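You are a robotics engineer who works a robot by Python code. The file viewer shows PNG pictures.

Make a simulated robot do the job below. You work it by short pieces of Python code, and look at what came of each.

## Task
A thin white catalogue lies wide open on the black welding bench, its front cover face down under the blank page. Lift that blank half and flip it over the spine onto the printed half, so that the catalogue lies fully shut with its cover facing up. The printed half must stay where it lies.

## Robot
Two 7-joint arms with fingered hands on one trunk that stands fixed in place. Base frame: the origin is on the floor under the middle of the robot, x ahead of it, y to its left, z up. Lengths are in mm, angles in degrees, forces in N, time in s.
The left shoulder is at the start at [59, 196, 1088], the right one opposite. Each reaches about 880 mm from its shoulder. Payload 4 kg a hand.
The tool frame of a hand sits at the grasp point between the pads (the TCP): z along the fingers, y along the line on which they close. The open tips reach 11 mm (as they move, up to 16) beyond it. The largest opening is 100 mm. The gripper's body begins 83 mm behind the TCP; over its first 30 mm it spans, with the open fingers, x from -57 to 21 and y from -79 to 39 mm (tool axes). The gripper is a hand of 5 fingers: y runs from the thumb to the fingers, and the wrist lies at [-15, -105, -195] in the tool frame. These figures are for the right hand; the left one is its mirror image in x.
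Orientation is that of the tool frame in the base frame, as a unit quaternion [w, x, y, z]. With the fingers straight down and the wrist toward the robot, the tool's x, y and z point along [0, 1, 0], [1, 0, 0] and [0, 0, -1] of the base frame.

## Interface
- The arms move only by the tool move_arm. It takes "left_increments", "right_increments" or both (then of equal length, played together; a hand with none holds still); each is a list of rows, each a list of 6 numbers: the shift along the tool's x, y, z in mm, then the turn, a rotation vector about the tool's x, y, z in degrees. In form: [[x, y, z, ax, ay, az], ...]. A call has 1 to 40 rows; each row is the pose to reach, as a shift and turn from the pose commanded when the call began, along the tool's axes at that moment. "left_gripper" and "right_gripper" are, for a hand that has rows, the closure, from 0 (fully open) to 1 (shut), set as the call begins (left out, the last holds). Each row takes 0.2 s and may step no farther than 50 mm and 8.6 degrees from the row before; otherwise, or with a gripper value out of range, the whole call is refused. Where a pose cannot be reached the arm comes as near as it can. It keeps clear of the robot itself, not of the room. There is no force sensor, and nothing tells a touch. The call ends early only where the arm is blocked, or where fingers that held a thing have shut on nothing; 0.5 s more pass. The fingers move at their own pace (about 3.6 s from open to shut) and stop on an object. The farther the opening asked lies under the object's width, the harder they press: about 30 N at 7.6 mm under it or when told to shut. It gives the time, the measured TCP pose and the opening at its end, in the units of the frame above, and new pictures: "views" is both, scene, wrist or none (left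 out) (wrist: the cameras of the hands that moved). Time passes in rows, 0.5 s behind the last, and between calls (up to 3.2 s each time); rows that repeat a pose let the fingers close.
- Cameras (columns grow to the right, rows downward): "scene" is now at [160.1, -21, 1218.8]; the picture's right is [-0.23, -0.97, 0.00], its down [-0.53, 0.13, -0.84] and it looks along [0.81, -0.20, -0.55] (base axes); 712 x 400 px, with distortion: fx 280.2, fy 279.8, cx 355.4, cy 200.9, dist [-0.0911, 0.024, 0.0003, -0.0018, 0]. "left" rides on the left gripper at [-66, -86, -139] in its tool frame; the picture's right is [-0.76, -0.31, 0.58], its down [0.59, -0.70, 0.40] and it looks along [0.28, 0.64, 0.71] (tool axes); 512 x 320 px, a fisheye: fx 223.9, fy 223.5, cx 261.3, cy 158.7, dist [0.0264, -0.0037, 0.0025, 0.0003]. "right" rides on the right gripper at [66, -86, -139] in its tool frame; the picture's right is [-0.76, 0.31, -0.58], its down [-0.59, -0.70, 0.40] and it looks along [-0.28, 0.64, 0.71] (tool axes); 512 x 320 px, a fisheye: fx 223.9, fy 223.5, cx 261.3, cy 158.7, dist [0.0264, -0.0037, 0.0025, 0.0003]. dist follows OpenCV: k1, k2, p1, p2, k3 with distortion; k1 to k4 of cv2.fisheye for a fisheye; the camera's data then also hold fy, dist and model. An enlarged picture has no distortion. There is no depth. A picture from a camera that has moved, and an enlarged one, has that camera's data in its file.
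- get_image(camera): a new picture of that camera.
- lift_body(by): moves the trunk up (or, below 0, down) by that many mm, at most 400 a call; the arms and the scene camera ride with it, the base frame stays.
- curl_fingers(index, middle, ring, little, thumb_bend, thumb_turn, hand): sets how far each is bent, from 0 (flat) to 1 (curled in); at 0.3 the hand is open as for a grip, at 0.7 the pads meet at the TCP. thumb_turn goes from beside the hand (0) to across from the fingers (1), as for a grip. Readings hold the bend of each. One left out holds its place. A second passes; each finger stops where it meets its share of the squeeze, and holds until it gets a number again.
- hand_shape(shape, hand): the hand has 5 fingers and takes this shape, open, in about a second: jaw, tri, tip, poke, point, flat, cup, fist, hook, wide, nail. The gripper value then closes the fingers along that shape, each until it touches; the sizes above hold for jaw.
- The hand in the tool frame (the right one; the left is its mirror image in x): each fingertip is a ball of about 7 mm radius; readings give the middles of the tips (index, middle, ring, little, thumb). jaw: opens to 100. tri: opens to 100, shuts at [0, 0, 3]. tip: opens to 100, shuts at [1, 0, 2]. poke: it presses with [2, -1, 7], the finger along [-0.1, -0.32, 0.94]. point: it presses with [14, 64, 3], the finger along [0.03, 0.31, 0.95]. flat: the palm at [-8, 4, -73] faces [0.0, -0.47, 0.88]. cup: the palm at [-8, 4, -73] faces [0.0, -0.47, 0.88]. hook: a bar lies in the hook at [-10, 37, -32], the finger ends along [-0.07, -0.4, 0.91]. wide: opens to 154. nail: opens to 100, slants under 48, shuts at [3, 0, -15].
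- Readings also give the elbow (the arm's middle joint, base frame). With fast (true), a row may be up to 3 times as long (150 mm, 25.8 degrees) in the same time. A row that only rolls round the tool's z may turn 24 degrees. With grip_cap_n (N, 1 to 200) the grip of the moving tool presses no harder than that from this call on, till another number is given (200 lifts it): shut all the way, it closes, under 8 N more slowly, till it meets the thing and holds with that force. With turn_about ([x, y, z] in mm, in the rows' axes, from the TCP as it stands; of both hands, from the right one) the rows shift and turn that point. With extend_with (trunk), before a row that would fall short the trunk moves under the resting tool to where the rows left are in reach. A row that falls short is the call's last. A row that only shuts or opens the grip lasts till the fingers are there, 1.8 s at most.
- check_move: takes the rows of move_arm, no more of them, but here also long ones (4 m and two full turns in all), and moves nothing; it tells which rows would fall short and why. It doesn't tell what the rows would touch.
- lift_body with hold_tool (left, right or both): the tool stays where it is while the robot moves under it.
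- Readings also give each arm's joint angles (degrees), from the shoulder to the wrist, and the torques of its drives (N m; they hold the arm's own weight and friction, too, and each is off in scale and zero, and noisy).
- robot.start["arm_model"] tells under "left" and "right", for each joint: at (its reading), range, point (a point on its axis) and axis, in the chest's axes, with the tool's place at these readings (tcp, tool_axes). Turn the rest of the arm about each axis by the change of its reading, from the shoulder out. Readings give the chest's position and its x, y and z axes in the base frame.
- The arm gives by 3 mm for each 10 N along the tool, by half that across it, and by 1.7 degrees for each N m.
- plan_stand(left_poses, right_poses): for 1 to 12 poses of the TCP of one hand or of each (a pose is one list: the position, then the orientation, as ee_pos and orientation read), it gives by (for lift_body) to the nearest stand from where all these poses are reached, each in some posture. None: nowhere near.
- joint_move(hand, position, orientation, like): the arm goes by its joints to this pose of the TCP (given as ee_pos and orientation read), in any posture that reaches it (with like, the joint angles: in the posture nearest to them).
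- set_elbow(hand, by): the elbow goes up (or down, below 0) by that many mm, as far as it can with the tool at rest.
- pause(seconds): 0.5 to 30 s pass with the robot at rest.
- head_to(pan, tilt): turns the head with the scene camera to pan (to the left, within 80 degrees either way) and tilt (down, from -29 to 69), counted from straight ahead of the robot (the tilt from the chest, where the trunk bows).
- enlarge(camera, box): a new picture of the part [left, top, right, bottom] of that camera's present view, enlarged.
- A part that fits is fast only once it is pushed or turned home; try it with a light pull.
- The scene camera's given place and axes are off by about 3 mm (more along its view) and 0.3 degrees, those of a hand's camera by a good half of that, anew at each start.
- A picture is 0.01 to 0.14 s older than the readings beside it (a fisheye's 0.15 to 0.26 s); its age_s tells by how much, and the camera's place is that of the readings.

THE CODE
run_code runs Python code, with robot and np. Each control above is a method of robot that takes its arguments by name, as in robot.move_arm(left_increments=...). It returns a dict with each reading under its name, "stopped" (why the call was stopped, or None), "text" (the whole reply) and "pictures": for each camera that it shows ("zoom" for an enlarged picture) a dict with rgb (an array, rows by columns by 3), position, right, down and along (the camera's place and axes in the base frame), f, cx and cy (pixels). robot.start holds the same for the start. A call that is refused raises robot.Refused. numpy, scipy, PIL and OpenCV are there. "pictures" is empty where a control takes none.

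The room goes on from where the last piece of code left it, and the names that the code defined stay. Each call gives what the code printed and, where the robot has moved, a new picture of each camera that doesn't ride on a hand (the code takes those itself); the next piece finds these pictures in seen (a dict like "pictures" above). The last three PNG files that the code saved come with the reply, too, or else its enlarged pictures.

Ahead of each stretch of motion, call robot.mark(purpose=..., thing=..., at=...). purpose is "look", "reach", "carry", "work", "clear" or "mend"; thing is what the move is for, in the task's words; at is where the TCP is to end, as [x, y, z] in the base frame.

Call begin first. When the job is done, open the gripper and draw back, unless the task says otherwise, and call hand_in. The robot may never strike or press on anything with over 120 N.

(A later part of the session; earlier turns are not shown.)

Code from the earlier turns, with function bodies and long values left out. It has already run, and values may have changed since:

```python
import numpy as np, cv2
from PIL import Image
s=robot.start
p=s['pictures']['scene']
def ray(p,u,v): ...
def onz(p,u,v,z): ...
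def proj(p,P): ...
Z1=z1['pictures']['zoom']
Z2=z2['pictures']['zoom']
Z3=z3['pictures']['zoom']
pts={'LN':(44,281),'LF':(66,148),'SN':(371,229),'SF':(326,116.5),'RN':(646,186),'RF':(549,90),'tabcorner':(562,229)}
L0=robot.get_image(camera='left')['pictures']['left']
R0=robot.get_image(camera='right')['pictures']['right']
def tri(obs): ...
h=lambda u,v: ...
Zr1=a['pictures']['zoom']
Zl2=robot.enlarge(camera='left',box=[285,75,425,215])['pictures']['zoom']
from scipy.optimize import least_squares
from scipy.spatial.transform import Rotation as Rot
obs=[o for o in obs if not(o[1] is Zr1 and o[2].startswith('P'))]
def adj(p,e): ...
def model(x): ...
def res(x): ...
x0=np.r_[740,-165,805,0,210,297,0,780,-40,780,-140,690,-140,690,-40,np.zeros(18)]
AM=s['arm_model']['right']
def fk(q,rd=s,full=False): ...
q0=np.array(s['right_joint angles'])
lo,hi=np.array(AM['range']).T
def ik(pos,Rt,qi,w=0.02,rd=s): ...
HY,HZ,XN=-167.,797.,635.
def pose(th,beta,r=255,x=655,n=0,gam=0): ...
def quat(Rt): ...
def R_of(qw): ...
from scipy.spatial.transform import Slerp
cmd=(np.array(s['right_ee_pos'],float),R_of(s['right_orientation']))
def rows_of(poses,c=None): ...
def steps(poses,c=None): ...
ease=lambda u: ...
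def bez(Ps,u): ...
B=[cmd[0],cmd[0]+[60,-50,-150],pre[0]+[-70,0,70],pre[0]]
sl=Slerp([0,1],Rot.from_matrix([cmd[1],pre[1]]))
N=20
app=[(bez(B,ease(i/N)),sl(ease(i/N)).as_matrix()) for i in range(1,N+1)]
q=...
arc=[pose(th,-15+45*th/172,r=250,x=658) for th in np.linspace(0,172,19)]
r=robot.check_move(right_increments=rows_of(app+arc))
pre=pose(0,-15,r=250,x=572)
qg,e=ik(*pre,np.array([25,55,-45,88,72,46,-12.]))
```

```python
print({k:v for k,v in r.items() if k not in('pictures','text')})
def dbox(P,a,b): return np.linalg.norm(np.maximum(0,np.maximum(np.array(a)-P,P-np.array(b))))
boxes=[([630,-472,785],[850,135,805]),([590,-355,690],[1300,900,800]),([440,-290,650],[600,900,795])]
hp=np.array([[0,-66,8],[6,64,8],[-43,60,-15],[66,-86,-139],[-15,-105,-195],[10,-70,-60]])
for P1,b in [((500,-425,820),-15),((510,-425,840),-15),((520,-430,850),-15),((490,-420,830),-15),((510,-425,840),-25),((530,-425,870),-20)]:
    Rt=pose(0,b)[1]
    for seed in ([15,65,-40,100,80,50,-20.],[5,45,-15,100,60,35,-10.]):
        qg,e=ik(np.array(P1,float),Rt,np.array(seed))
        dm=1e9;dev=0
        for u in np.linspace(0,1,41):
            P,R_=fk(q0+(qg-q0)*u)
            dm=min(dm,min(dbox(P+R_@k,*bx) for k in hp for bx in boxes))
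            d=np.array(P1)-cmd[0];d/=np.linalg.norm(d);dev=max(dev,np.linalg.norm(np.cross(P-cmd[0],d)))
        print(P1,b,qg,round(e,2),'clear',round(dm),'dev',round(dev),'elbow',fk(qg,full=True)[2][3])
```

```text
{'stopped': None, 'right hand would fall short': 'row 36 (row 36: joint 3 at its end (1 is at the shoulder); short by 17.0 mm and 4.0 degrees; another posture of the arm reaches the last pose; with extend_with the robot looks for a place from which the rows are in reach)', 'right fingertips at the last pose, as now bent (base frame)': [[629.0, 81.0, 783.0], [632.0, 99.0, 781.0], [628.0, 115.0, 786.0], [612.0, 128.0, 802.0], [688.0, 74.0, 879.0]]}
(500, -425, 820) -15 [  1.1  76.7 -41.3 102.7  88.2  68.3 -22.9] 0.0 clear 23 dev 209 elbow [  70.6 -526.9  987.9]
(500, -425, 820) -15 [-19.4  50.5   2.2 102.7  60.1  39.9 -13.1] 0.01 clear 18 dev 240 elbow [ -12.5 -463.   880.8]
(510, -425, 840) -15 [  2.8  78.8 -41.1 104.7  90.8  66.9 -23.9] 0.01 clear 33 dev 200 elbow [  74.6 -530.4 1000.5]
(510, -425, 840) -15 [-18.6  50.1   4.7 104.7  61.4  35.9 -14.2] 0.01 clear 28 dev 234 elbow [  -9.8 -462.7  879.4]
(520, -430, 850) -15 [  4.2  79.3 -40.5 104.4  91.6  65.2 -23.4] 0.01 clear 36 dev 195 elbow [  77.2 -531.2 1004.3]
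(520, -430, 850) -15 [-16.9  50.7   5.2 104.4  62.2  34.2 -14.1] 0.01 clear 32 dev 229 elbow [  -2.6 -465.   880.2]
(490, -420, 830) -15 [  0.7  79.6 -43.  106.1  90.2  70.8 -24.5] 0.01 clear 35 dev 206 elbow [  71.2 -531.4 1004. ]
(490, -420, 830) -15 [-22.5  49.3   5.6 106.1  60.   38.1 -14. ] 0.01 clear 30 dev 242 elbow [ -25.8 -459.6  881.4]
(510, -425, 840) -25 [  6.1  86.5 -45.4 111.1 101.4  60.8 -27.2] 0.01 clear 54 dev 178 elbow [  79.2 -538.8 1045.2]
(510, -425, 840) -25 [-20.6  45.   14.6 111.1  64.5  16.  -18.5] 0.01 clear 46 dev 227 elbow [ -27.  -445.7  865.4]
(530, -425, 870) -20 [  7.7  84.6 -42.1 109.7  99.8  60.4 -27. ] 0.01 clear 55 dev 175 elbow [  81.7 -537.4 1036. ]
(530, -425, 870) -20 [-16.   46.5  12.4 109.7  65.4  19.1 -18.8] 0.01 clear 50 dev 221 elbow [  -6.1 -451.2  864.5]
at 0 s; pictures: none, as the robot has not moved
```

```python
out=[]
for x1 in (510,540,570):
  for z1_ in (850,880,910,950):
    for b in (-15,-25,-35):
      for seed in ([15,85,-50,110,100,55,-27.],[40,95,-80,110,110,60,-27.],[5,65,-20,110,85,35,-20.]):
        P1=np.array([x1,-420,z1_],float);Rt=pose(0,b)[1]
        qg,e=ik(P1,Rt,np.array(seed))
        T=[fk(q0+(qg-q0)*u) for u in np.linspace(0,1,31)]
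        dm=min(dbox(P+R_@k,*bx) for P,R_ in T for k in hp for bx in boxes)
        Ps=np.array([t[0] for t in T]);Ln=np.linalg.norm(np.diff(Ps,axis=0),axis=1).sum()+np.linalg.norm(P1-[595,-417,797])
        rot=sum(np.degrees(Rot.from_matrix(a_[1].T@b_[1]).magnitude()) for a_,b_ in zip(T,T[1:]))+abs(b+15)
        d=P1-cmd[0];d/=np.linalg.norm(d);dev=np.linalg.norm(np.cross(Ps-cmd[0],d),axis=1).max()
        out.append((round(Ln),round(rot),round(dm),round(dev),x1,z1_,b,qg,fk(qg,full=True)[2][3]))
out.sort(key=lambda o:o[0])
for o in out[:45]: print(o)
```

```text
(583, 121, 136, 117, 540, 950, -35, array([  8.5, 105.5, -34.2, 122.7, 127.6,  46.8, -32.7]), array([  82.9, -532.9, 1164.1]))
(589, 125, 123, 119, 570, 950, -35, array([  3.4,  98.8, -23. , 118.1, 131.2,  40.3, -39.7]), array([  89.9, -538.6, 1127.2]))
(592, 121, 106, 130, 540, 910, -35, array([  3.9,  99.3, -32.5, 119.8, 123.2,  47.6, -34.1]), array([  87.1, -538.9, 1126.1]))
(595, 123, 135, 127, 540, 950, -35, array([ 18.2, 102.5, -41.2, 122.7, 128.2,  43.6, -36.3]), array([  71.4, -537. , 1146.3]))
(599, 119, 144, 126, 510, 950, -35, array([ 19. , 108.1, -47.5, 127. , 124.6,  49.1, -30.9]), array([  62.2, -530.7, 1176.3]))
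(601, 122, 85, 140, 540, 880, -35, array([ -0. ,  94.1, -30. , 117. , 119.5,  47. , -35.2]), array([  86.3, -541. , 1094. ]))
(603, 118, 117, 132, 510, 910, -35, array([  6.6, 104.8, -41.2, 123.9, 120.6,  53.9, -29.7]), array([  83.1, -534.6, 1156. ]))
(603, 134, 93, 139, 570, 910, -35, array([-21.6,  84.7,   5.2, 115.2, 128. ,  33.5, -49. ]), array([  71.5, -539.6, 1048.7]))
(604, 123, 104, 139, 540, 910, -35, array([ 18.1,  96.8, -44.5, 119.8, 123.3,  44.7, -36.7]), array([  76.8, -540.9, 1111.5]))
(608, 129, 68, 148, 570, 880, -35, array([  2.1,  85. , -23.5, 112.5, 121.8,  37.2, -43.2]), array([  82.8, -538.5, 1044.3]))
(608, 130, 122, 134, 570, 950, -35, array([ 20.5,  95.2, -37.1, 118.1, 132.6,  37. , -44.4]), array([  79.8, -541. , 1106.3]))
(610, 128, 90, 144, 570, 910, -35, array([ 22.1,  90.5, -42.5, 115.3, 126.4,  38.3, -42.8]), array([  85.2, -541. , 1076.9]))
(612, 120, 114, 139, 510, 910, -35, array([ 17. , 102.3, -49.2, 123.9, 120.4,  50.8, -32. ]), array([  70.3, -537.8, 1141.8]))
(612, 123, 82, 148, 540, 880, -35, array([ 17.7,  92.7, -46.5, 117. , 119.4,  45.5, -36.4]), array([  80.6, -541.5, 1086.4]))
(612, 126, 66, 151, 570, 880, -35, array([ 22. ,  87.1, -45.1, 112.6, 121.6,  39.4, -41. ]), array([  89.5, -539.3, 1056. ]))
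(613, 117, 114, 136, 570, 950, -25, array([  3. ,  91.5, -24. , 115.5, 117.2,  46.9, -35.2]), array([  86.4, -541. , 1082.6]))
(615, 119, 96, 141, 510, 880, -35, array([  2.2, 100.1, -38.9, 121.1, 117.5,  54.4, -30.6]), array([  86.4, -538.9, 1127.2]))
(615, 123, 143, 139, 510, 950, -35, array([ 44. , 103.6, -66.8, 127. , 125.9,  42. , -37.9]), array([  36.7, -537.7, 1138.7]))
(615, 127, 134, 141, 540, 950, -35, array([ 46.5,  98.5, -65. , 122.8, 130. ,  38.3, -42.9]), array([  54.1, -541.1, 1114.9]))
(616, 123, 66, 151, 540, 850, -35, array([ -3.9,  87.8, -26.4, 113.8, 115.2,  45. , -36.3]), array([  80.4, -540. , 1057. ]))
(616, 125, 45, 158, 570, 850, -35, array([ 21.6,  83.6, -47.1, 109.4, 116.9,  40.3, -39. ]), array([  93.6, -536.2, 1034.9]))
(617, 125, 102, 149, 540, 910, -35, array([ 46.3,  94.9, -70.4, 119.8, 123.6,  41.7, -39.7]), array([  66.4, -542. , 1095.5]))
(617, 128, 46, 159, 570, 850, -35, array([  2. ,  79.5, -23.9, 109.4, 116.6,  35.6, -42.8]), array([  79.4, -532.9, 1011.7]))
(619, 115, 122, 142, 540, 950, -25, array([ 19.6,  97. , -46. , 120.1, 115.9,  52.9, -31.8]), array([  75.4, -540.9, 1112.6]))
(619, 125, 65, 155, 570, 880, -35, array([ 48.7,  87.8, -72.8, 112.6, 121.6,  40.6, -39.8]), array([  93.5, -539.4, 1062.5]))
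(619, 127, 90, 151, 570, 910, -35, array([ 49.7,  90.3, -70. , 115.3, 126.4,  38.1, -43. ]), array([  84.5, -541. , 1075.7]))
(621, 122, 44, 162, 570, 850, -35, array([ 47.4,  85.1, -75.1, 109.4, 117.3,  43. , -36.8]), array([ 102.7, -537. , 1048.2]))
(622, 123, 81, 155, 540, 880, -35, array([ 45.5,  92. , -73.4, 117. , 119.3,  44.2, -37.4]), array([  76.3, -541.6, 1080.4]))
(624, 122, 112, 148, 510, 910, -35, array([ 43.7,  99.4, -71.9, 123.9, 120.4,  45.5, -36.2]), array([  50.3, -540.9, 1116.3]))
(624, 122, 63, 157, 540, 850, -35, array([ 17.2,  88.7, -48.2, 113.8, 115.4,  46.1, -35.6]), array([  84.1, -540.2, 1061.7]))
(624, 119, 80, 152, 570, 910, -25, array([ -2.4,  82.5, -18.4, 111.9, 110.3,  43.4, -36.3]), array([  78. , -536.6, 1029.8]))
(624, 118, 113, 144, 570, 950, -25, array([ 22.1,  90.9, -42.6, 115.5, 117.1,  46.3, -35.7]), array([  84.5, -541.1, 1079.1]))
(625, 120, 92, 148, 510, 880, -35, array([ 15.5,  97.9, -50.2, 121.1, 117.1,  51.6, -32.4]), array([  74.9, -540.7, 1115.1]))
(625, 132, 122, 145, 570, 950, -35, array([ 50.4,  93.4, -65.1, 118.2, 133.9,  34.8, -48. ]), array([  73.5, -541.8, 1091.6]))
(626, 113, 133, 143, 510, 950, -25, array([ 19. , 102.4, -50.9, 124.2, 114.2,  59. , -28.6]), array([  67.8, -537.9, 1141.6]))
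(627, 115, 89, 153, 540, 910, -25, array([ 17.7,  91.8, -47.4, 116.3, 110.9,  54.2, -31.4]), array([  81.4, -541.3, 1080.3]))
(627, 116, 79, 154, 570, 910, -25, array([ 21. ,  86.2, -45. , 111.9, 111.5,  47.8, -34. ]), array([  90.1, -538.7, 1050.7]))
(629, 115, 68, 158, 540, 880, -25, array([ -6.6,  85.9, -23.6, 113. , 106.3,  52.6, -31.5]), array([  77. , -539. , 1045.9]))
(630, 113, 104, 149, 510, 910, -25, array([  2.4,  98.5, -39.6, 120.3, 110.7,  63. , -27.9]), array([  85.2, -539.9, 1118. ]))
(631, 121, 61, 162, 540, 850, -35, array([ 44.5,  89. , -75.9, 113.8, 115.5,  46.7, -35.2]), array([  86.3, -540.2, 1064.4]))
(631, 116, 121, 151, 540, 950, -25, array([ 47.1,  95.2, -71. , 120.1, 115.3,  49.6, -33.8]), array([  65.1, -542. , 1096.6]))
(631, 115, 55, 162, 570, 880, -25, array([ 20.2,  82.7, -46.5, 108.6, 107.3,  48.7, -32.5]), array([  93.8, -535.2, 1028.9]))
(633, 120, 78, 151, 510, 850, -35, array([ -2.5,  94.8, -35.4, 117.8, 114.1,  53.9, -31.4]), array([  85.4, -541.1, 1095.2]))
(634, 115, 78, 159, 570, 910, -25, array([ 47.9,  87.2, -73.2, 111.9, 112. ,  49.6, -33.1]), array([  95.4, -539. , 1059.1]))
(634, 117, 112, 151, 570, 950, -25, array([ 49.8,  90.6, -69.9, 115.6, 117.1,  45.9, -36. ]), array([  83.4, -541.1, 1077. ]))
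at 0 s; pictures: none, as the robot has not moved
```

```python
def show(r):
    for k in ('stopped','time_s','right_ee_pos','right_orientation','right_gripper_width','right_bend','right_fingertips','right_joint angles','right_joint torques','right_elbow','chest position'): print(k,r.get(k))
robot.mark(purpose='reach',thing='blank half of the catalogue',at=[658,-417,797])
P1=np.array([540.,-420,900]);Rt=pose(0,-25)[1]
qg,e=ik(P1,Rt,np.array([10,82,-33,115,105,48,-31.]));print(qg)
r=robot.joint_move(hand='right',position=list(P1),orientation=quat(Rt),like=[float(v) for v in qg])
cmd=(P1,Rt);show(r)
R1=robot.get_image(camera='right')['pictures']['right']
Image.fromarray(R1['rgb']).resize((1024,640),Image.LANCZOS).save('r.png')
```

```text
[  6.4  90.5 -36.9 115.2 109.7  54.6 -31.1]
stopped None
time_s 5.2
right_ee_pos [540.4, -420.6, 900.3]
right_orientation [0.379, 0.596, 0.597, 0.38]
right_gripper_width 100.0
right_bend [0.3, 0.3, 0.3, 0.3, 0.3, 0.98]
right_fingertips [[6.2, 54.5, -0.9], [-10.2, 56.5, 3.8], [-27.3, 57.4, -0.1], [-42.1, 53.6, -21.1], [-0.8, -57.4, 2.6]]
right_joint angles [19.2, 90.7, -49.8, 115.1, 109.5, 54.5, -30.8]
right_joint torques [7.0, 20.58, 5.99, 1.42, -0.22, 1.17, 0.14]
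right_elbow [77.8, -540.8, 1073.5]
chest position [39.8, -1.5, 1090.9]
at 5 s; pictures: scene, r.png
```

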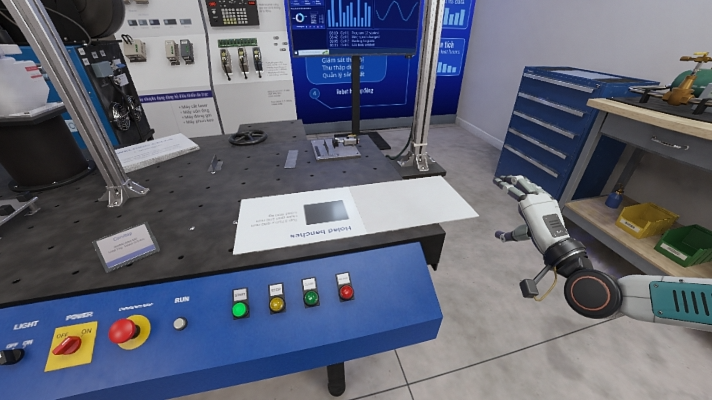

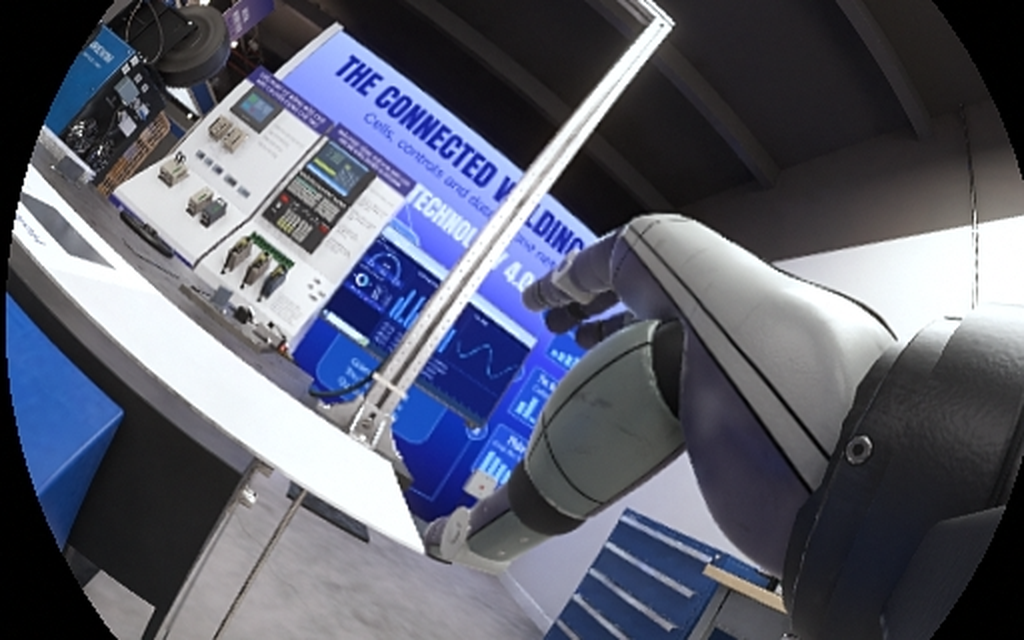

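```python
rd1=r
Zr3=robot.enlarge(camera='right',box=[110,180,240,300])['pictures']['zoom']
Zr4=robot.enlarge(camera='right',box=[20,120,140,240])['pictures']['zoom']
Zs4=robot.enlarge(camera='scene',box=[470,160,640,320])['pictures']['zoom']
```

```text
at 5 s; pictures: 020_zoom.png, 021_zoom.png, 022_zoom.png
```

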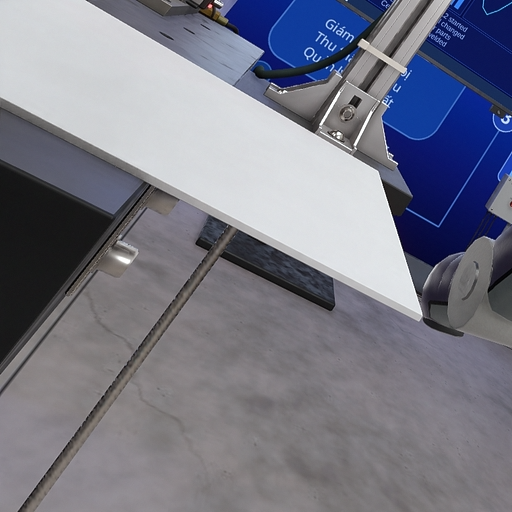

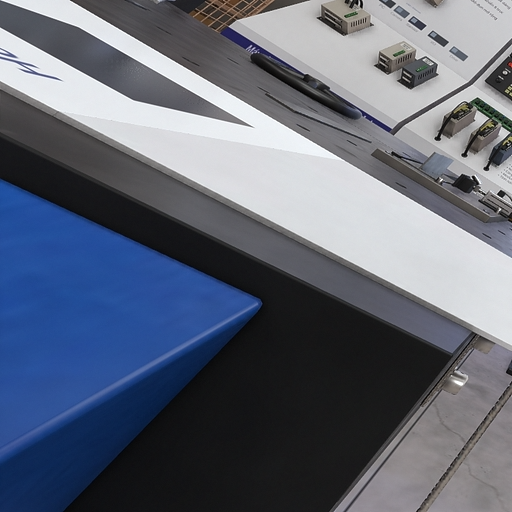

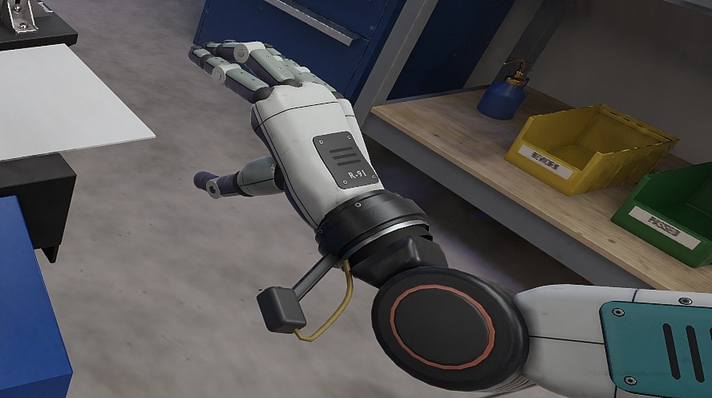

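```python
obs2=obs+[('r2',Zr3,'RN',(423,317)),('r2',Zr3,'RF',(377.5,170)),('r2',Zr4,'SN',(68,115)),('r2',Zr4,'SF',(339,159)),('r2',Zr4,'P2',(254,126.5)),('r2',Zr4,'P3',(134,99))]
def adjc(p_,e,base):
    Bm=np.stack([base['right'],base['down'],base['along']],1)
    return adj(p_,np.r_[Bm@e[:3],Bm@e[3:]])
def res2(x):
    M=model(x);r=[]
    E={'s':(x[15:21],p),'r':(x[21:27]+x[33:39],R0),'l':(x[27:33],L0),'r2':(x[21:27]+x[39:45],R1)}
    for c,P,k,uv in obs2: r+=list((proj(adjc(P,*E[c]),M[k])[0]-uv)/1.0)
    for e_,sp,sr in((x[15:21],3,.35),(x[21:27],1.8,.18),(x[27:33],2,.25),(x[33:39],.7,.15),(x[39:45],.7,.15)): r+=list(e_[:3]/sp)+list(e_[3:]/sr)
    r.append(x[6]/2)
    return np.array(r)
sol=least_squares(res2,np.r_[x0,np.zeros(12)])
np.set_printoptions(precision=2)
print(sol.x[:7],sol.x[15:].reshape(5,6),np.sqrt(np.diag(np.linalg.inv(sol.jac.T@sol.jac)))[:7]);print(res2(sol.x))
M=model(sol.x);print(M)
for k in ('SN','SF','RN','RF','P2','P3'): print(k,*tri([(P,uv) for c,P,kk,uv in obs2 if kk==k]))
Rm=R_of(rd1['right_orientation']);tips=np.array(rd1['right_ee_pos'])+np.array(rd1['right_fingertips'])@Rm.T
print(proj(Zs4,tips),proj(Zr3,tips[4]),proj(Zs4,R1['position']))
print('panel',*tri([(Z1,(499,250)),(Zr4,(261,301)),(Zr1,(172,360))]),'bench corner',*tri([(Z2,(373,288)),(Zr4,(451,355)),(Zr1,(247,394))]))
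print(Zr3['f'],Zr4['f'])
```

```text
[ 742.12 -168.59  796.24    0.44  212.2   299.53   -0.42] [[ 3.45 -4.58  0.93 -0.99 -0.01 -0.44]
 [ 0.99 -1.62 -3.86 -0.49 -0.21 -0.52]
 [-0.29 -0.39  0.84 -0.4   0.04 -0.17]
 [ 0.28 -0.28  0.16  0.1   0.05 -0.02]
 [-0.13  0.04 -0.75 -0.44 -0.2  -0.34]] [1.8  1.71 1.87 0.14 1.   1.12 0.73]
[-0.71 -0.47 -0.02  0.58  0.8  -1.85 -0.13  0.87  0.68 -0.66 -0.61  1.44 -0.15 -0.11 -0.61  0.51  0.18  0.01  0.28  0.17  0.23  0.12  0.47  1.14  1.18 -0.73
 -1.68 -0.33 -0.71 -0.79 -0.13  0.77  0.46 -0.08  0.67  0.11  0.42 -0.82 -0.36 -0.01 -1.34 -0.58  1.83  0.25  1.62 -1.52 -1.8   1.21  0.48 -0.5  -0.28  0.88
  0.25  0.42 -0.12  0.32 -0.26  0.38 -0.41 -0.27  1.46 -1.72 -3.19  2.25 -1.34 -2.25  4.49  2.17 -0.21  1.44 -0.5   1.18  1.15 -1.53  0.31 -2.83 -0.03 -1.27
  0.55 -0.9  -2.14 -2.71 -1.19 -2.89 -0.15 -0.2   0.42 -1.59  0.16 -0.69  0.4  -0.4   0.23  0.68  0.33 -0.13 -0.19  0.05 -1.07 -2.94 -1.32 -2.28 -0.21]
{'SN': array([ 636.02, -169.4 ,  796.24]), 'SF': array([ 848.21, -167.79,  796.24]), 'LN': array([633.74, 130.12, 796.24]), 'RN': array([ 638.3 , -468.92,  795.82]), 'LF': array([845.93, 131.74, 796.24]), 'RF': array([ 850.49, -467.31,  795.82]), 'P1': array([784.06, -32.96, 796.24]), 'P2': array([ 784.43, -138.35,  796.24]), 'P3': array([ 698.56, -138.63,  796.24]), 'P4': array([698.24, -33.17, 796.24])}
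SN [ 638.36 -168.33  801.44] [2.82 1.03 3.31 2.69]
SF [ 842.63 -167.    809.71] [3.53 1.9  2.81 1.45]
RN [ 636.18 -463.49  802.83] [2.15 0.55 1.94 0.88]
RF [ 844.23 -462.75  809.24] [2.86 1.4  1.52 0.42]
P2 [ 781.93 -138.19  807.61] [3.16 1.19 2.18 1.5 ]
P3 [ 698.35 -138.47  804.99] [3.62 1.55 2.24 1.84]
[[201.23  56.14]
 [213.55  51.42]
 [233.67  48.42]
 [267.65  52.05]
 [207.78 178.6 ]] [[474.92 289.6 ]] [[274.96 287.55]]
panel [ 596.53 -281.11  788.37] [1.54 0.8  1.55] bench corner [ 602.79 -348.05  797.48] [1.07 0.68 0.9 ]
611.8 401.6
at 5 s; pictures: none, as the robot has not moved
```

```python
def model3(x):
    M=model(x);C=np.array(x[:3]);Rm=Rot.from_rotvec(np.radians([x[45],x[46],0])).as_matrix()
    return {k:C+Rm@(v-C) for k,v in M.items()}
def res3(x):
    M=model3(x);r=[]
    E={'s':(x[15:21],p),'r':(x[21:27]+x[33:39],R0),'l':(x[27:33],L0),'r2':(x[21:27]+x[39:45],R1)}
    for c,P,k,uv in obs2: r+=list((proj(adjc(P,*E[c]),M[k])[0]-uv)/1.0)
    for e_,sp,sr in((x[15:21],3,.35),(x[21:27],1.8,.18),(x[27:33],2,.25),(x[33:39],.7,.15),(x[39:45],.7,.15)): r+=list(e_[:3]/sp)+list(e_[3:]/sr)
    r.append(x[6]/2)
    return np.array(r)
sol3=least_squares(res3,np.r_[sol.x,0,0])
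print(sol.cost,sol3.cost);print(sol3.x[:7],sol3.x[45:],sol3.x[15:45].reshape(5,6),np.sqrt(np.diag(np.linalg.inv(sol3.jac.T@sol3.jac)))[[0,1,2,3,4,5,6,45,46]]);print(res3(sol3.x))
M=model3(sol3.x);print(M)
```

```text
75.13016817789855 30.476027804050382
[ 742.48 -168.83  803.95    0.41  207.46  297.6    -0.02] [ 0.13 -1.99] [[ 3.55  0.22  2.13 -0.09 -0.01 -0.15]
 [-0.67 -0.21 -3.17  0.04  0.17 -0.27]
 [-0.29 -1.14  0.96 -0.03 -0.09 -0.2 ]
 [ 0.29  0.1  -0.19  0.05 -0.01 -0.06]
 [-0.39 -0.13 -0.29 -0.02  0.13 -0.13]] [1.82 1.75 2.01 0.14 1.1  1.14 0.97 0.2  0.21]
[ 0.    0.21 -0.99  0.16  0.73 -0.7   0.38 -0.   -1.13 -0.04  0.71  0.28 -0.07 -0.33 -0.35  0.09  0.11  0.3   0.36  0.3   0.31  0.79  0.39  0.84  0.74 -0.37
 -0.52  0.46  0.01 -0.16 -1.44 -0.76  0.08 -0.37  0.59  0.    0.42 -0.72 -0.27 -0.07 -0.93 -0.35  1.01  0.6   1.16 -1.04 -1.04  0.33 -0.78  0.11  0.69 -0.11
  0.5   0.37  0.29 -0.09 -0.39  0.44 -0.55 -0.27 -0.13 -1.26 -1.07  0.91 -1.38 -0.56  4.62  0.42 -0.16  0.15 -0.35  1.16  1.18  0.07  0.71 -0.24 -0.04 -0.44
 -0.37 -0.12 -1.76  0.23  0.96 -1.5  -0.15 -0.57  0.48 -0.12 -0.36 -0.78  0.41  0.14 -0.27  0.36 -0.06 -0.41 -0.55 -0.19 -0.42 -0.16  0.86 -0.83 -0.01]
{'SN': array([ 638.82, -169.57,  800.35]), 'SF': array([ 846.15, -168.09,  807.55]), 'LN': array([636.68, 128.03, 800.94]), 'RN': array([ 640.96, -467.17,  799.74]), 'LF': array([844.01, 129.5 , 808.14]), 'RF': array([ 848.29, -465.69,  806.94]), 'P1': array([783.65, -34.16, 805.68]), 'P2': array([ 784.2 , -138.8 ,  805.47]), 'P3': array([ 700.4 , -138.92,  802.56]), 'P4': array([700.25, -34.13, 802.79])}
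at 5 s; pictures: none, as the robot has not moved
```

```python
np.set_printoptions(precision=1)
O=np.array([638.5,-169.,800.6])
RB=Rot.from_rotvec(np.radians([0.1,-2.0,0])).as_matrix()@Rot.from_euler('z',0.25,degrees=True).as_matrix()
def bpose(th,beta,x,r=250,n=-1.5):
    t=np.radians(th);er=np.array([0,-np.cos(t),np.sin(t)]);en=np.array([0,np.sin(t),np.cos(t)]);ex=np.array([1.,0,0])
    b=np.radians(beta);z=np.cos(b)*ex+np.sin(b)*en;y=-np.sin(b)*ex+np.cos(b)*en
    return O+RB@(x*ex+r*er+n*en),RB@np.stack([np.cross(y,z),y,z],1)
tob=lambda P:(np.array(P)-O)@RB
def xoff(beta,y,z): b=np.radians(beta);return -np.sin(b)*y+np.cos(b)*z
THE=172.5
bet=lambda th:-15+50*th/THE
def xt(th):
    a=23-xoff(bet(th),-20,3);b=14-xoff(bet(th),19,3);w=ease(np.clip((th-70)/40,0,1));return (1-w)*a+w*b
arcp=lambda th:bpose(th,bet(th),xt(th))
G=arcp(0)
B=[cmd[0],cmd[0]+[8,0,-85],G[0]+RB@[-105,0,-4],G[0]]
sl=Slerp([0,1],Rot.from_matrix([cmd[1],G[1]]));N=14
app=[(bez(B,ease(i/N)),sl(ease(min(1,i/N*1.4))).as_matrix()) for i in range(1,N+1)]
for P,Rt in app: print(P,'thumb',tob(P+Rt@[0,-20,3]),'mid',tob(P+Rt@[-11,19,4]))
print(steps(app))
arc=[arcp(th) for th in np.linspace(0,THE,22)[1:]]+[bpose(THE,45,-10),bpose(THE,45,-70,n=-70)]
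print([round(xt(t),1) for t in np.linspace(0,THE,10)])
print(robot.check_move(right_increments=rows_of(app+arc))['text'])
```

```text
[ 540.4 -420.   896.3] thumb [-102.1 -250.4   80.3] mid [ -83.8 -261.4  114.7]
[ 541.4 -420.   886.4] thumb [-101.1 -250.4   70.3] mid [ -83.3 -261.5  105. ]
[ 543.2 -420.   872.4] thumb [ -99.4 -250.4   56.1] mid [ -82.4 -261.5   91.2]
[ 545.9 -419.9  856.5] thumb [ -96.6 -250.4   39.9] mid [ -80.6 -261.4   75.5]
[ 550.2 -419.9  840.7] thumb [ -92.3 -250.4   23.8] mid [ -77.4 -261.4   59.9]
[ 556.8 -419.7  826.5] thumb [ -85.6 -250.3    9.3] mid [ -71.9 -261.3   45.8]
[ 566.2 -419.6  815. ] thumb [ -76.1 -250.3   -2.6] mid [ -63.3 -261.3   34.3]
[ 578.8 -419.5  806.7] thumb [ -63.2 -250.2  -11.4] mid [ -51.3 -261.2   25.8]
[ 594.7 -419.3  801.5] thumb [ -47.2 -250.1  -17.2] mid [ -36.  -261.1   20.1]
[ 612.8 -419.2  798.9] thumb [ -29.1 -250.1  -20.5] mid [ -18.  -261.1   16.9]
[ 631.5 -419.1  798.2] thumb [ -10.4 -250.   -21.8] mid [   0.6 -261.    15.6]
[ 648.3 -419.   798.6] thumb [   6.4 -250.   -22. ] mid [  17.5 -261.    15.4]
[ 660.4 -418.9  799.3] thumb [  18.5 -250.   -21.8] mid [  29.5 -261.    15.7]
[ 664.9 -418.9  799.6] thumb [  23.  -250.   -21.6] mid [  34.1 -261.    15.8]
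(np.float64(18.711842382184855), np.float64(1.7764723746756927))
[np.float64(25.3), np.float64(23.3), np.float64(21.4), np.float64(19.4), np.float64(17.2), np.float64(15.4), np.float64(17.1), np.float64(19.0), np.float64(20.7), np.float64(22.4)]
every row is in reach
right fingertips at the last pose, as now bent (base frame): [[526.0, 68.0, 860.0], [528.0, 86.0, 858.0], [525.0, 102.0, 863.0], [511.0, 115.0, 881.0], [606.0, 64.0, 941.0]]
at 5 s; pictures: scene
```

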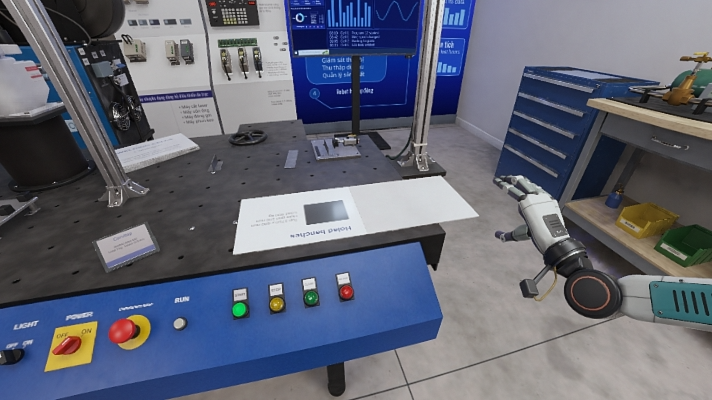

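```python
def go(poses,grip=None,views='wrist',**kw):
    global cmd
    a=dict(right_increments=rows_of(poses),views=views,**kw)
    if grip is not None:a['right_gripper']=grip
    r=robot.move_arm(**a);cmd=poses[-1];show(r)
    print('err',np.array(r['right_ee_pos'])-cmd[0],np.degrees(Rot.from_matrix(R_of(r['right_orientation'])@cmd[1].T).as_rotvec()))
    return r
robot.mark(purpose='reach',thing='blank half of the catalogue',at=[float(v) for v in G[0]])
r=go(app,0.78)
R2=r['pictures']['right'];Image.fromarray(R2['rgb']).resize((1024,640),Image.LANCZOS).save('r.png')
Zs5=robot.enlarge(camera='scene',box=[410,160,540,270])['pictures']['zoom'];Image.fromarray(Zs5['rgb']).save('a.png')
Zr5=robot.enlarge(camera='right',box=[180,130,320,270])['pictures']['zoom'];Image.fromarray(Zr5['rgb']).save('b.png')
```

```text
stopped None
time_s 8.4
right_ee_pos [664.6, -417.6, 799.9]
right_orientation [0.438, 0.552, 0.555, 0.441]
right_gripper_width 20.0
right_bend [0.6, 0.61, 0.61, 0.6, 0.62, 1.0]
right_fingertips [[5.2, 18.3, 4.2], [-10.1, 18.1, 4.8], [-26.7, 19.2, 0.8], [-42.7, 20.7, -10.9], [0.0, -18.9, 2.9]]
right_joint angles [34.4, 53.9, -52.7, 70.3, 75.9, 52.4, -11.8]
right_joint torques [11.87, 16.25, 6.13, 3.26, 0.11, 1.14, 0.11]
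right_elbow [175.8, -459.7, 897.8]
chest position [39.8, -1.5, 1090.9]
err [-0.3  1.3  0.3] [-0.1  0.1  0.1]
at 8 s; pictures: scene, r.png, a.png, b.png
```

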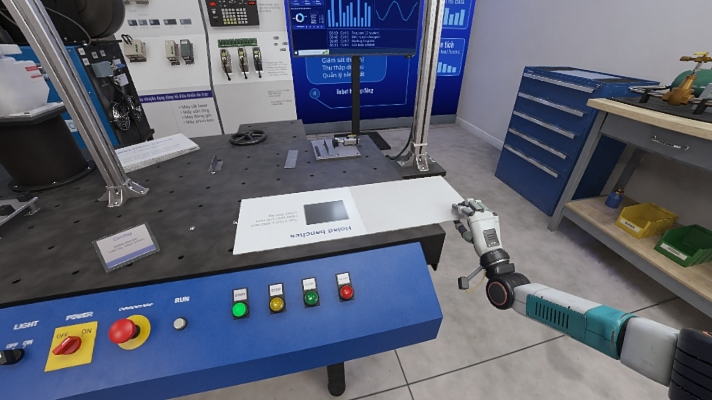

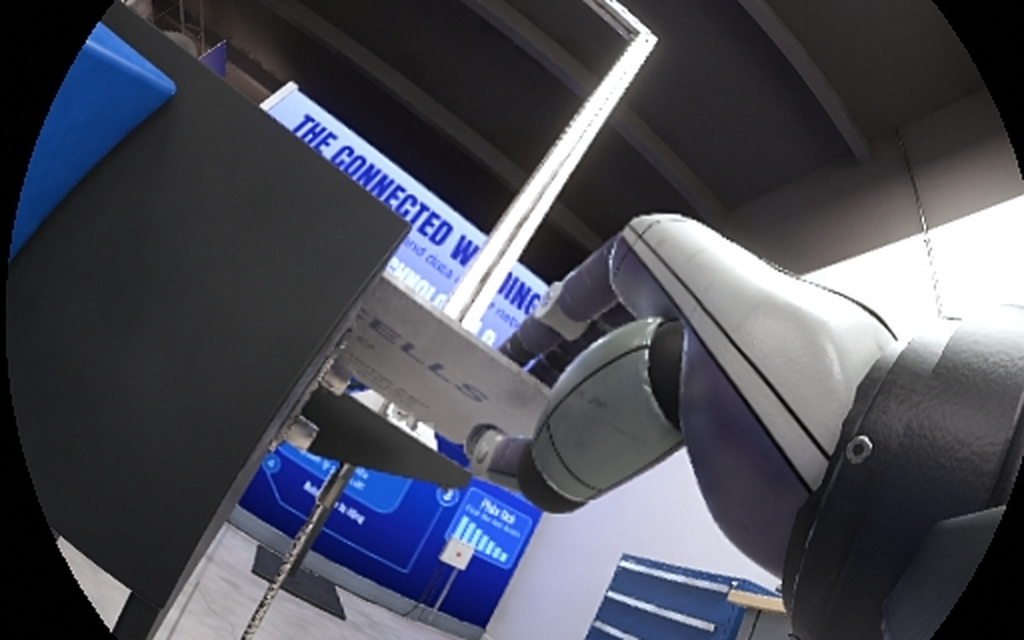

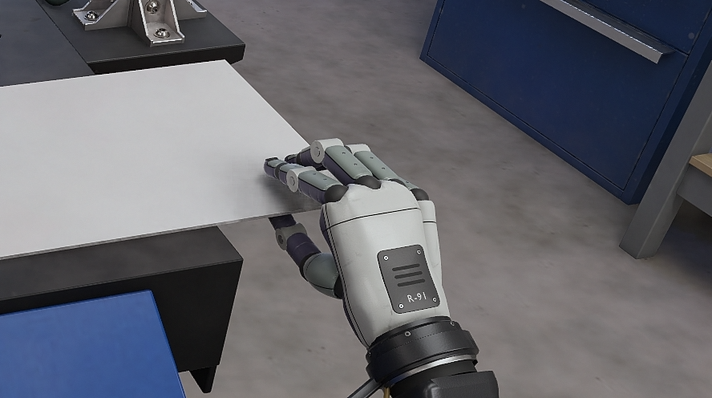

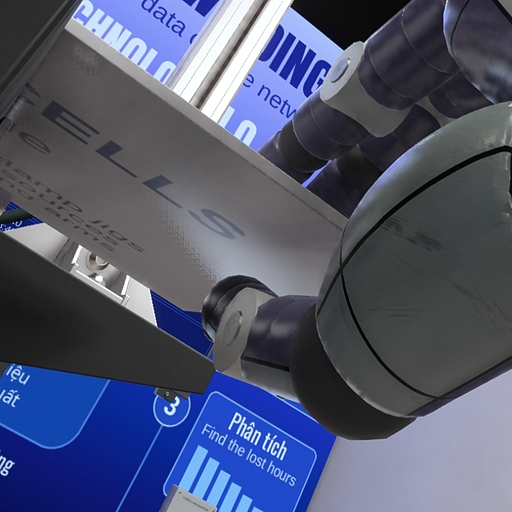

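```python
print('edge model',proj(Zr5,[O+RB@[0,-y,0] for y in (200,230,260)]))
robot.mark(purpose='work',thing='blank half of the catalogue',at=[float(v) for v in arcp(THE)[0]])
ths=[1,3,6,10.5,16,22.5,29.5,36.5,43,48,51]
A1=[arcp(t) for t in ths];print(steps(A1))
r=go(A1)
def overlay(Z,th=None,name='a.png'):
    im=np.ascontiguousarray(Z['rgb']).copy()
    for k in ('LN','LF','SN','SF'):
        o,d=ray(Z1,*pts[k]);u,v=proj(Z,o+d*700)[0];cv2.circle(im,(int(round(u)),int(round(v))),5,(255,0,0),1)
    Image.fromarray(im).save(name)
R2=r['pictures']['right'];Image.fromarray(R2['rgb']).resize((1024,640),Image.LANCZOS).save('r.png')
Zs=robot.enlarge(camera='scene',box=[220,100,500,270])['pictures']['zoom'];overlay(Zs)
```

```text
edge model [[154.9  87.1]
 [276.3 175.8]
 [384.5 254.7]]
(np.float64(30.53321567632123), np.float64(7.287774703531334))
stopped None
time_s 10.9
right_ee_pos [652.8, -328.2, 995.3]
right_orientation [0.675, 0.234, 0.657, 0.242]
right_gripper_width 21.0
right_bend [0.6, 0.61, 0.61, 0.6, 0.61, 1.0]
right_fingertips [[5.2, 18.3, 4.2], [-10.1, 18.1, 4.8], [-26.7, 19.2, 0.8], [-42.7, 20.7, -10.9], [0.0, -18.9, 2.9]]
right_joint angles [46.5, 70.5, -52.0, 97.1, 59.9, 33.9, -43.2]
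right_joint torques [12.67, 14.62, 7.15, 2.0, 0.23, 1.36, 0.17]
right_elbow [160.8, -513.8, 992.8]
chest position [39.9, -1.5, 1090.9]
err [ 0.3 -0.5  1. ] [0.2 0.3 0. ]
at 11 s; pictures: scene, r.png, a.png
```

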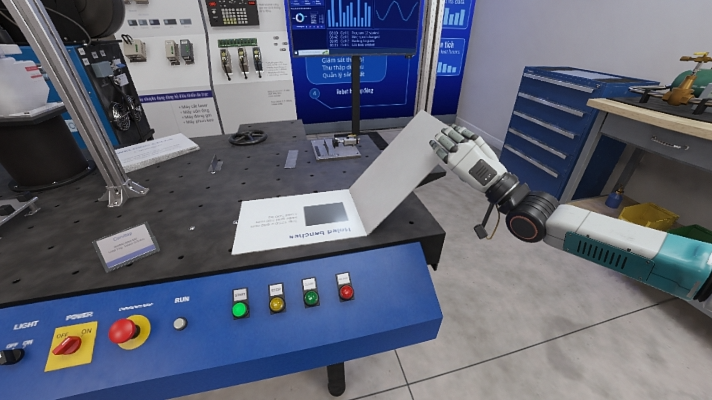

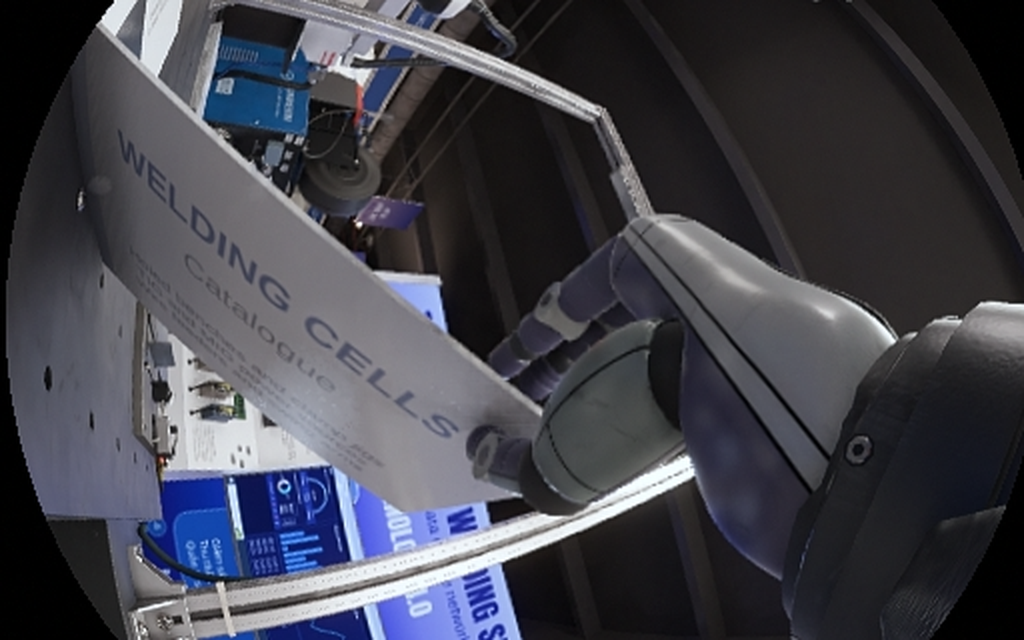

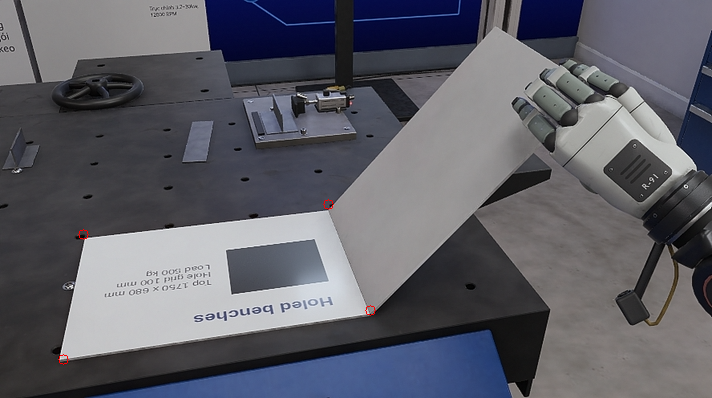

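```python
rd3=r
Za=robot.enlarge(camera='scene',box=[220,140,500,300])['pictures']['zoom']
Zb=robot.enlarge(camera='scene',box=[290,165,410,255])['pictures']['zoom']
Zc=robot.enlarge(camera='left',box=[285,75,425,215])['pictures']['zoom']
print(Za['position'],Za['along']*1000,Z1['position'],Z1['along']*1000)
```

```text
[ 160.2  -21.  1219. ] [ 813.8 -195.9 -547.1] [ 160.1  -21.  1218.8] [ 813.8 -196.  -547. ]
at 11 s; pictures: 032_zoom.png, 033_zoom.png, 034_zoom.png
```

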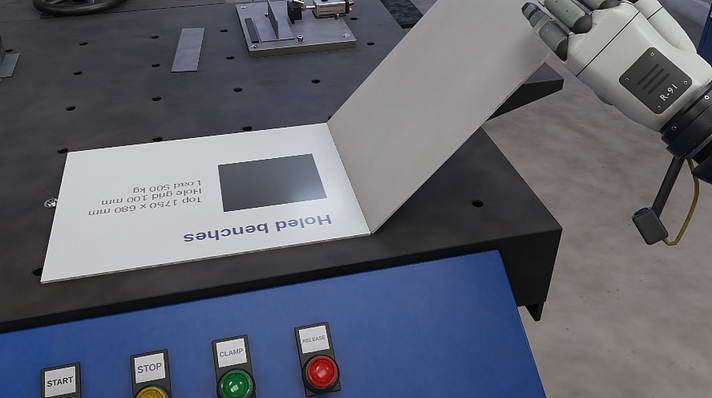

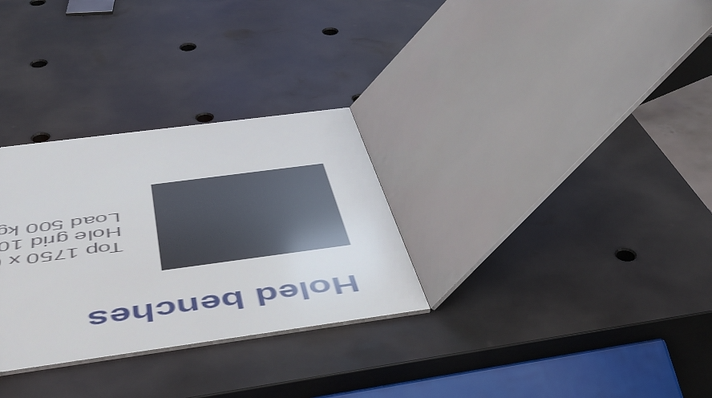

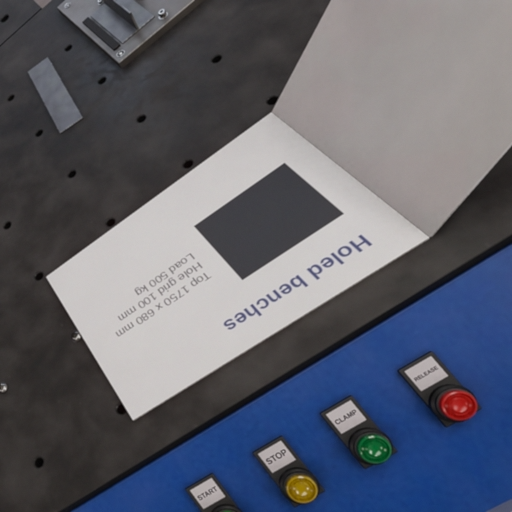

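```python
X=sol3.x
cs=lambda Z:adjc(Z,X[15:21],p)
cl=lambda Z:adjc(Z,X[27:33],L0)
def onb(P,u,v,h=0):
    o,d=ray(P,u,v);n=RB[:,2];return tob(o+d*((O+h*n-o)@n)/(d@n))
for k,Zo,uo,Zn,un in [('LN',Z1,(44,281),Za,(41,281)),('LF',Z1,(66,148),Za,(68,152)),('SN',Z3,(433.5,303),Zb,(430,309.5)),('SF',Z3,(347.5,96.5),Zb,(350,107.5)),('P1',Z3,(151,177),Zb,(151.5,184)),('P2',Z3,(323,154.5),Zb,(323,164)),('P3',Z3,(352,238),Zb,(350,245)),('P4',Z3,(163.5,264.5),Zb,(162,270))]:
    print(k,onb(cs(Zo),*uo),onb(cs(Zn),*un))
for k,uo,un in [('LN',(137,419),(133.5,419.5)),('LF',(43,275.5),(46,276.5)),('SN',(428,232.5),(428,237.5)),('SF',(270,107),(272.5,112)),('P1',(192.5,222.5),(194.5,225.5)),('P2',(282.5,158.5),(284.5,163)),('P3',(343.5,209),(343.5,214)),('P4',(243,277),(242,280))]:
    print(k,onb(cl(Zl2),*uo),onb(cl(Zc),*un))
for k,a_,b_,c_,d_ in [('SN',(433.5,303),(428,232.5),(430,309.5),(428,237.5)),('SF',(347.5,96.5),(270,107),(350,107.5),(272.5,112)),('P2',(323,154.5),(282.5,158.5),(323,164),(284.5,163))]:
    print(k,tob(tri([(cs(Z3),a_),(cl(Zl2),b_)])[0]),tob(tri([(cs(Zb),c_),(cl(Zc),d_)])[0]))
Zr6=robot.enlarge(camera='right',box=[180,130,320,270])['pictures']['zoom']
Zs6=robot.enlarge(camera='scene',box=[390,100,510,190])['pictures']['zoom']
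```

```text
LN [ -0.4 297.    0. ] [  0.4 299.7  -0. ]
LF [206.8 296.5  -0. ] [198.5 293.8   0. ]
SN [-0.4  0.  -0. ] [-4.7  3.2 -0. ]
SF [207.3   0.3  -0. ] [194.2   1.7   0. ]
P1 [145.1 134.2  -0. ] [138.3 134.6  -0. ]
P2 [145.5  29.4  -0. ] [135.9  31.4  -0. ]
P3 [62.  29.9  0. ] [56.4 32.3  0. ]
P4 [ 62.4 134.7  -0. ] [ 58.2 136.   -0. ]
LN [ -1.4 296.4   0. ] [ -0.2 299.6   0. ]
LF [208.4 298.2   0. ] [204.2 295.9  -0. ]
SN [-0.1  0.7 -0. ] [-4.   3.9 -0. ]
SF [207.   -0.7   0. ] [199.5   1.7  -0. ]
P1 [146.4 134.3  -0. ] [141.6 135.   -0. ]
P2 [145.8  29.9  -0. ] [139.8  32.   -0. ]
P3 [62.  29.4 -0. ] [57.6 32.7 -0. ]
P4 [ 61.7 134.4   0. ] [ 59.3 137.   -0. ]
SN [ 0.3  0.1 -0.8] [-3.6  3.1 -1.1]
SF [206.3   0.1   0.8] [204.2  -0.6  -6.6]
P2 [146.2  29.5  -0.5] [143.   30.3  -5.2]
at 11 s; pictures: 035_zoom.png, 036_zoom.png
```

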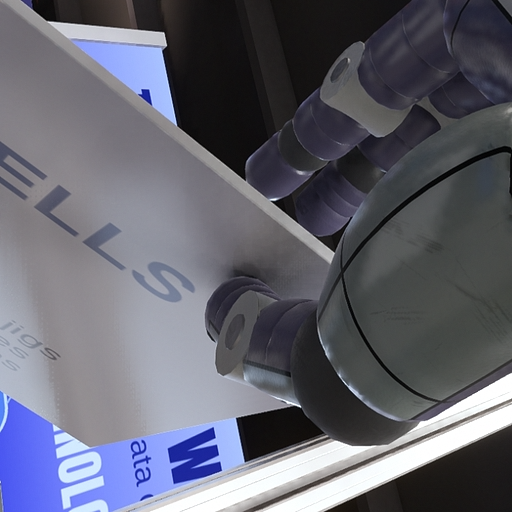

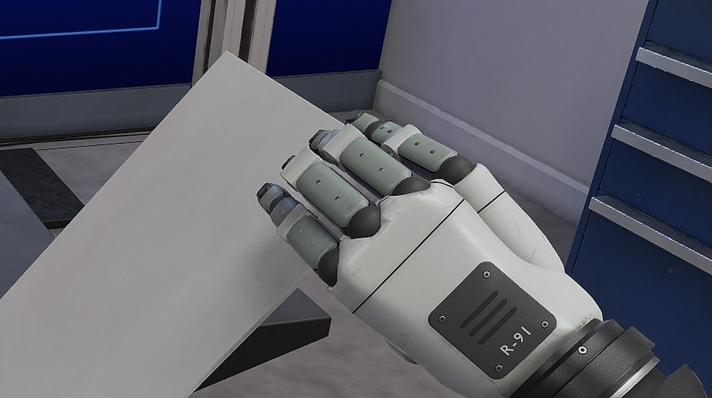

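```python
now=[(cs(Za),'LN',(41,281)),(cs(Za),'LF',(68,152)),(cs(Zb),'SN',(430,309.5)),(cs(Zb),'SF',(350,107.5)),(cs(Zb),'P1',(151.5,184)),(cs(Zb),'P2',(323,164)),(cs(Zb),'P3',(350,245)),(cs(Zb),'P4',(162,270))]
now+=[(cl(Zc),k,u) for k,u in [('LN',(133.5,419.5)),('LF',(46,276.5)),('SN',(428,237.5)),('SF',(272.5,112)),('P1',(194.5,225.5)),('P2',(284.5,163)),('P3',(343.5,214)),('P4',(242,280))]]
loc={'SN':[0,0,0],'SF':[207.4,0,0],'LN':[0,297,0],'LF':[207.4,297,0],'P1':[145.8,134.2,0],'P2':[145.8,29.6,0],'P3':[62.2,29.6,0],'P4':[62.2,134.4,0]}
def rr(x):
    Rm=Rot.from_rotvec(np.radians(x[3:])).as_matrix()
    return np.concatenate([proj(P,x[:3]+Rm@loc[k])[0]-u for P,k,u in now])
f=least_squares(rr,np.r_[O,0,0,0]);print(np.round(f.x,2).tolist(),f.fun)
O_old,RB_old=O.copy(),RB.copy()
O=f.x[:3].copy();RB=Rot.from_rotvec(np.radians(f.x[3:])).as_matrix()
def polar(P):
    b=tob(P);return np.array([b[0],np.hypot(b[1],b[2]),np.degrees(np.arctan2(b[2],-b[1]))])
print('tcp',polar(cmd[0]))
Rm=R_of(rd3['right_orientation']);tips=np.array(rd3['right_ee_pos'])+np.array(rd3['right_fingertips'])@Rm.T
for t in tips: print(polar(t))
cr=lambda Z:adjc(Z,X[21:27],R2)
for th in (48,49,50,51):
    t=np.radians(th);e_=np.array([0,-np.cos(t),np.sin(t)])
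    print(th,'far corner',proj(cs(Zs6),O+RB@(e_*297+[207.4,0,0])),proj(cr(Zr6),O+RB@(e_*297+[207.4,0,0])),'edge',proj(cr(Zr6),[O+RB@(e_*q) for q in (190,220,245)]).ravel())
Zd=robot.enlarge(camera='scene',box=[215,195,275,260])['pictures']['zoom']
Ze=robot.enlarge(camera='right',box=[10,10,110,150])['pictures']['zoom']
```

```text
[634.93, -166.06, 799.59, 0.12, -0.55, -0.68] [ 0.1  0.1 -0.5 -0.2 -0.2 -0.1 -0.  -0.1 -0.4  0.4 -0.  -0.3  0.4  0.4 -0.5  0.6 -0.7 -0.8  0.1 -0.   0.6 -0.5  0.   0.1 -0.3  0.3  0.3 -0.3  0.2 -0.5  0.2
 -0.4]
tcp [ 21.3 252.8  50.4]
[ 25.5 249.3  54.7]
[ 26.  264.5  54.4]
[ 21.9 281.1  54.4]
[ 10.1 297.1  54.5]
[ 25.  254.7  46.2]
48 far corner [[229.2  51.5]] [[ 98.2 438.5]] edge [ 81.3  59.6 203.5 156.5 295.9 229.8]
49 far corner [[224.1  46.1]] [[104.4 426.7]] edge [ 90.4  48.6 211.4 142.9 302.5 213.8]
50 far corner [[218.8  40.8]] [[110.2 415. ]] edge [ 99.   37.8 218.8 129.5 308.7 198.3]
51 far corner [[213.4  35.6]] [[115.8 403.4]] edge [107.1  27.2 225.6 116.3 314.4 183.1]
at 11 s; pictures: 037_zoom.png, 038_zoom.png
```

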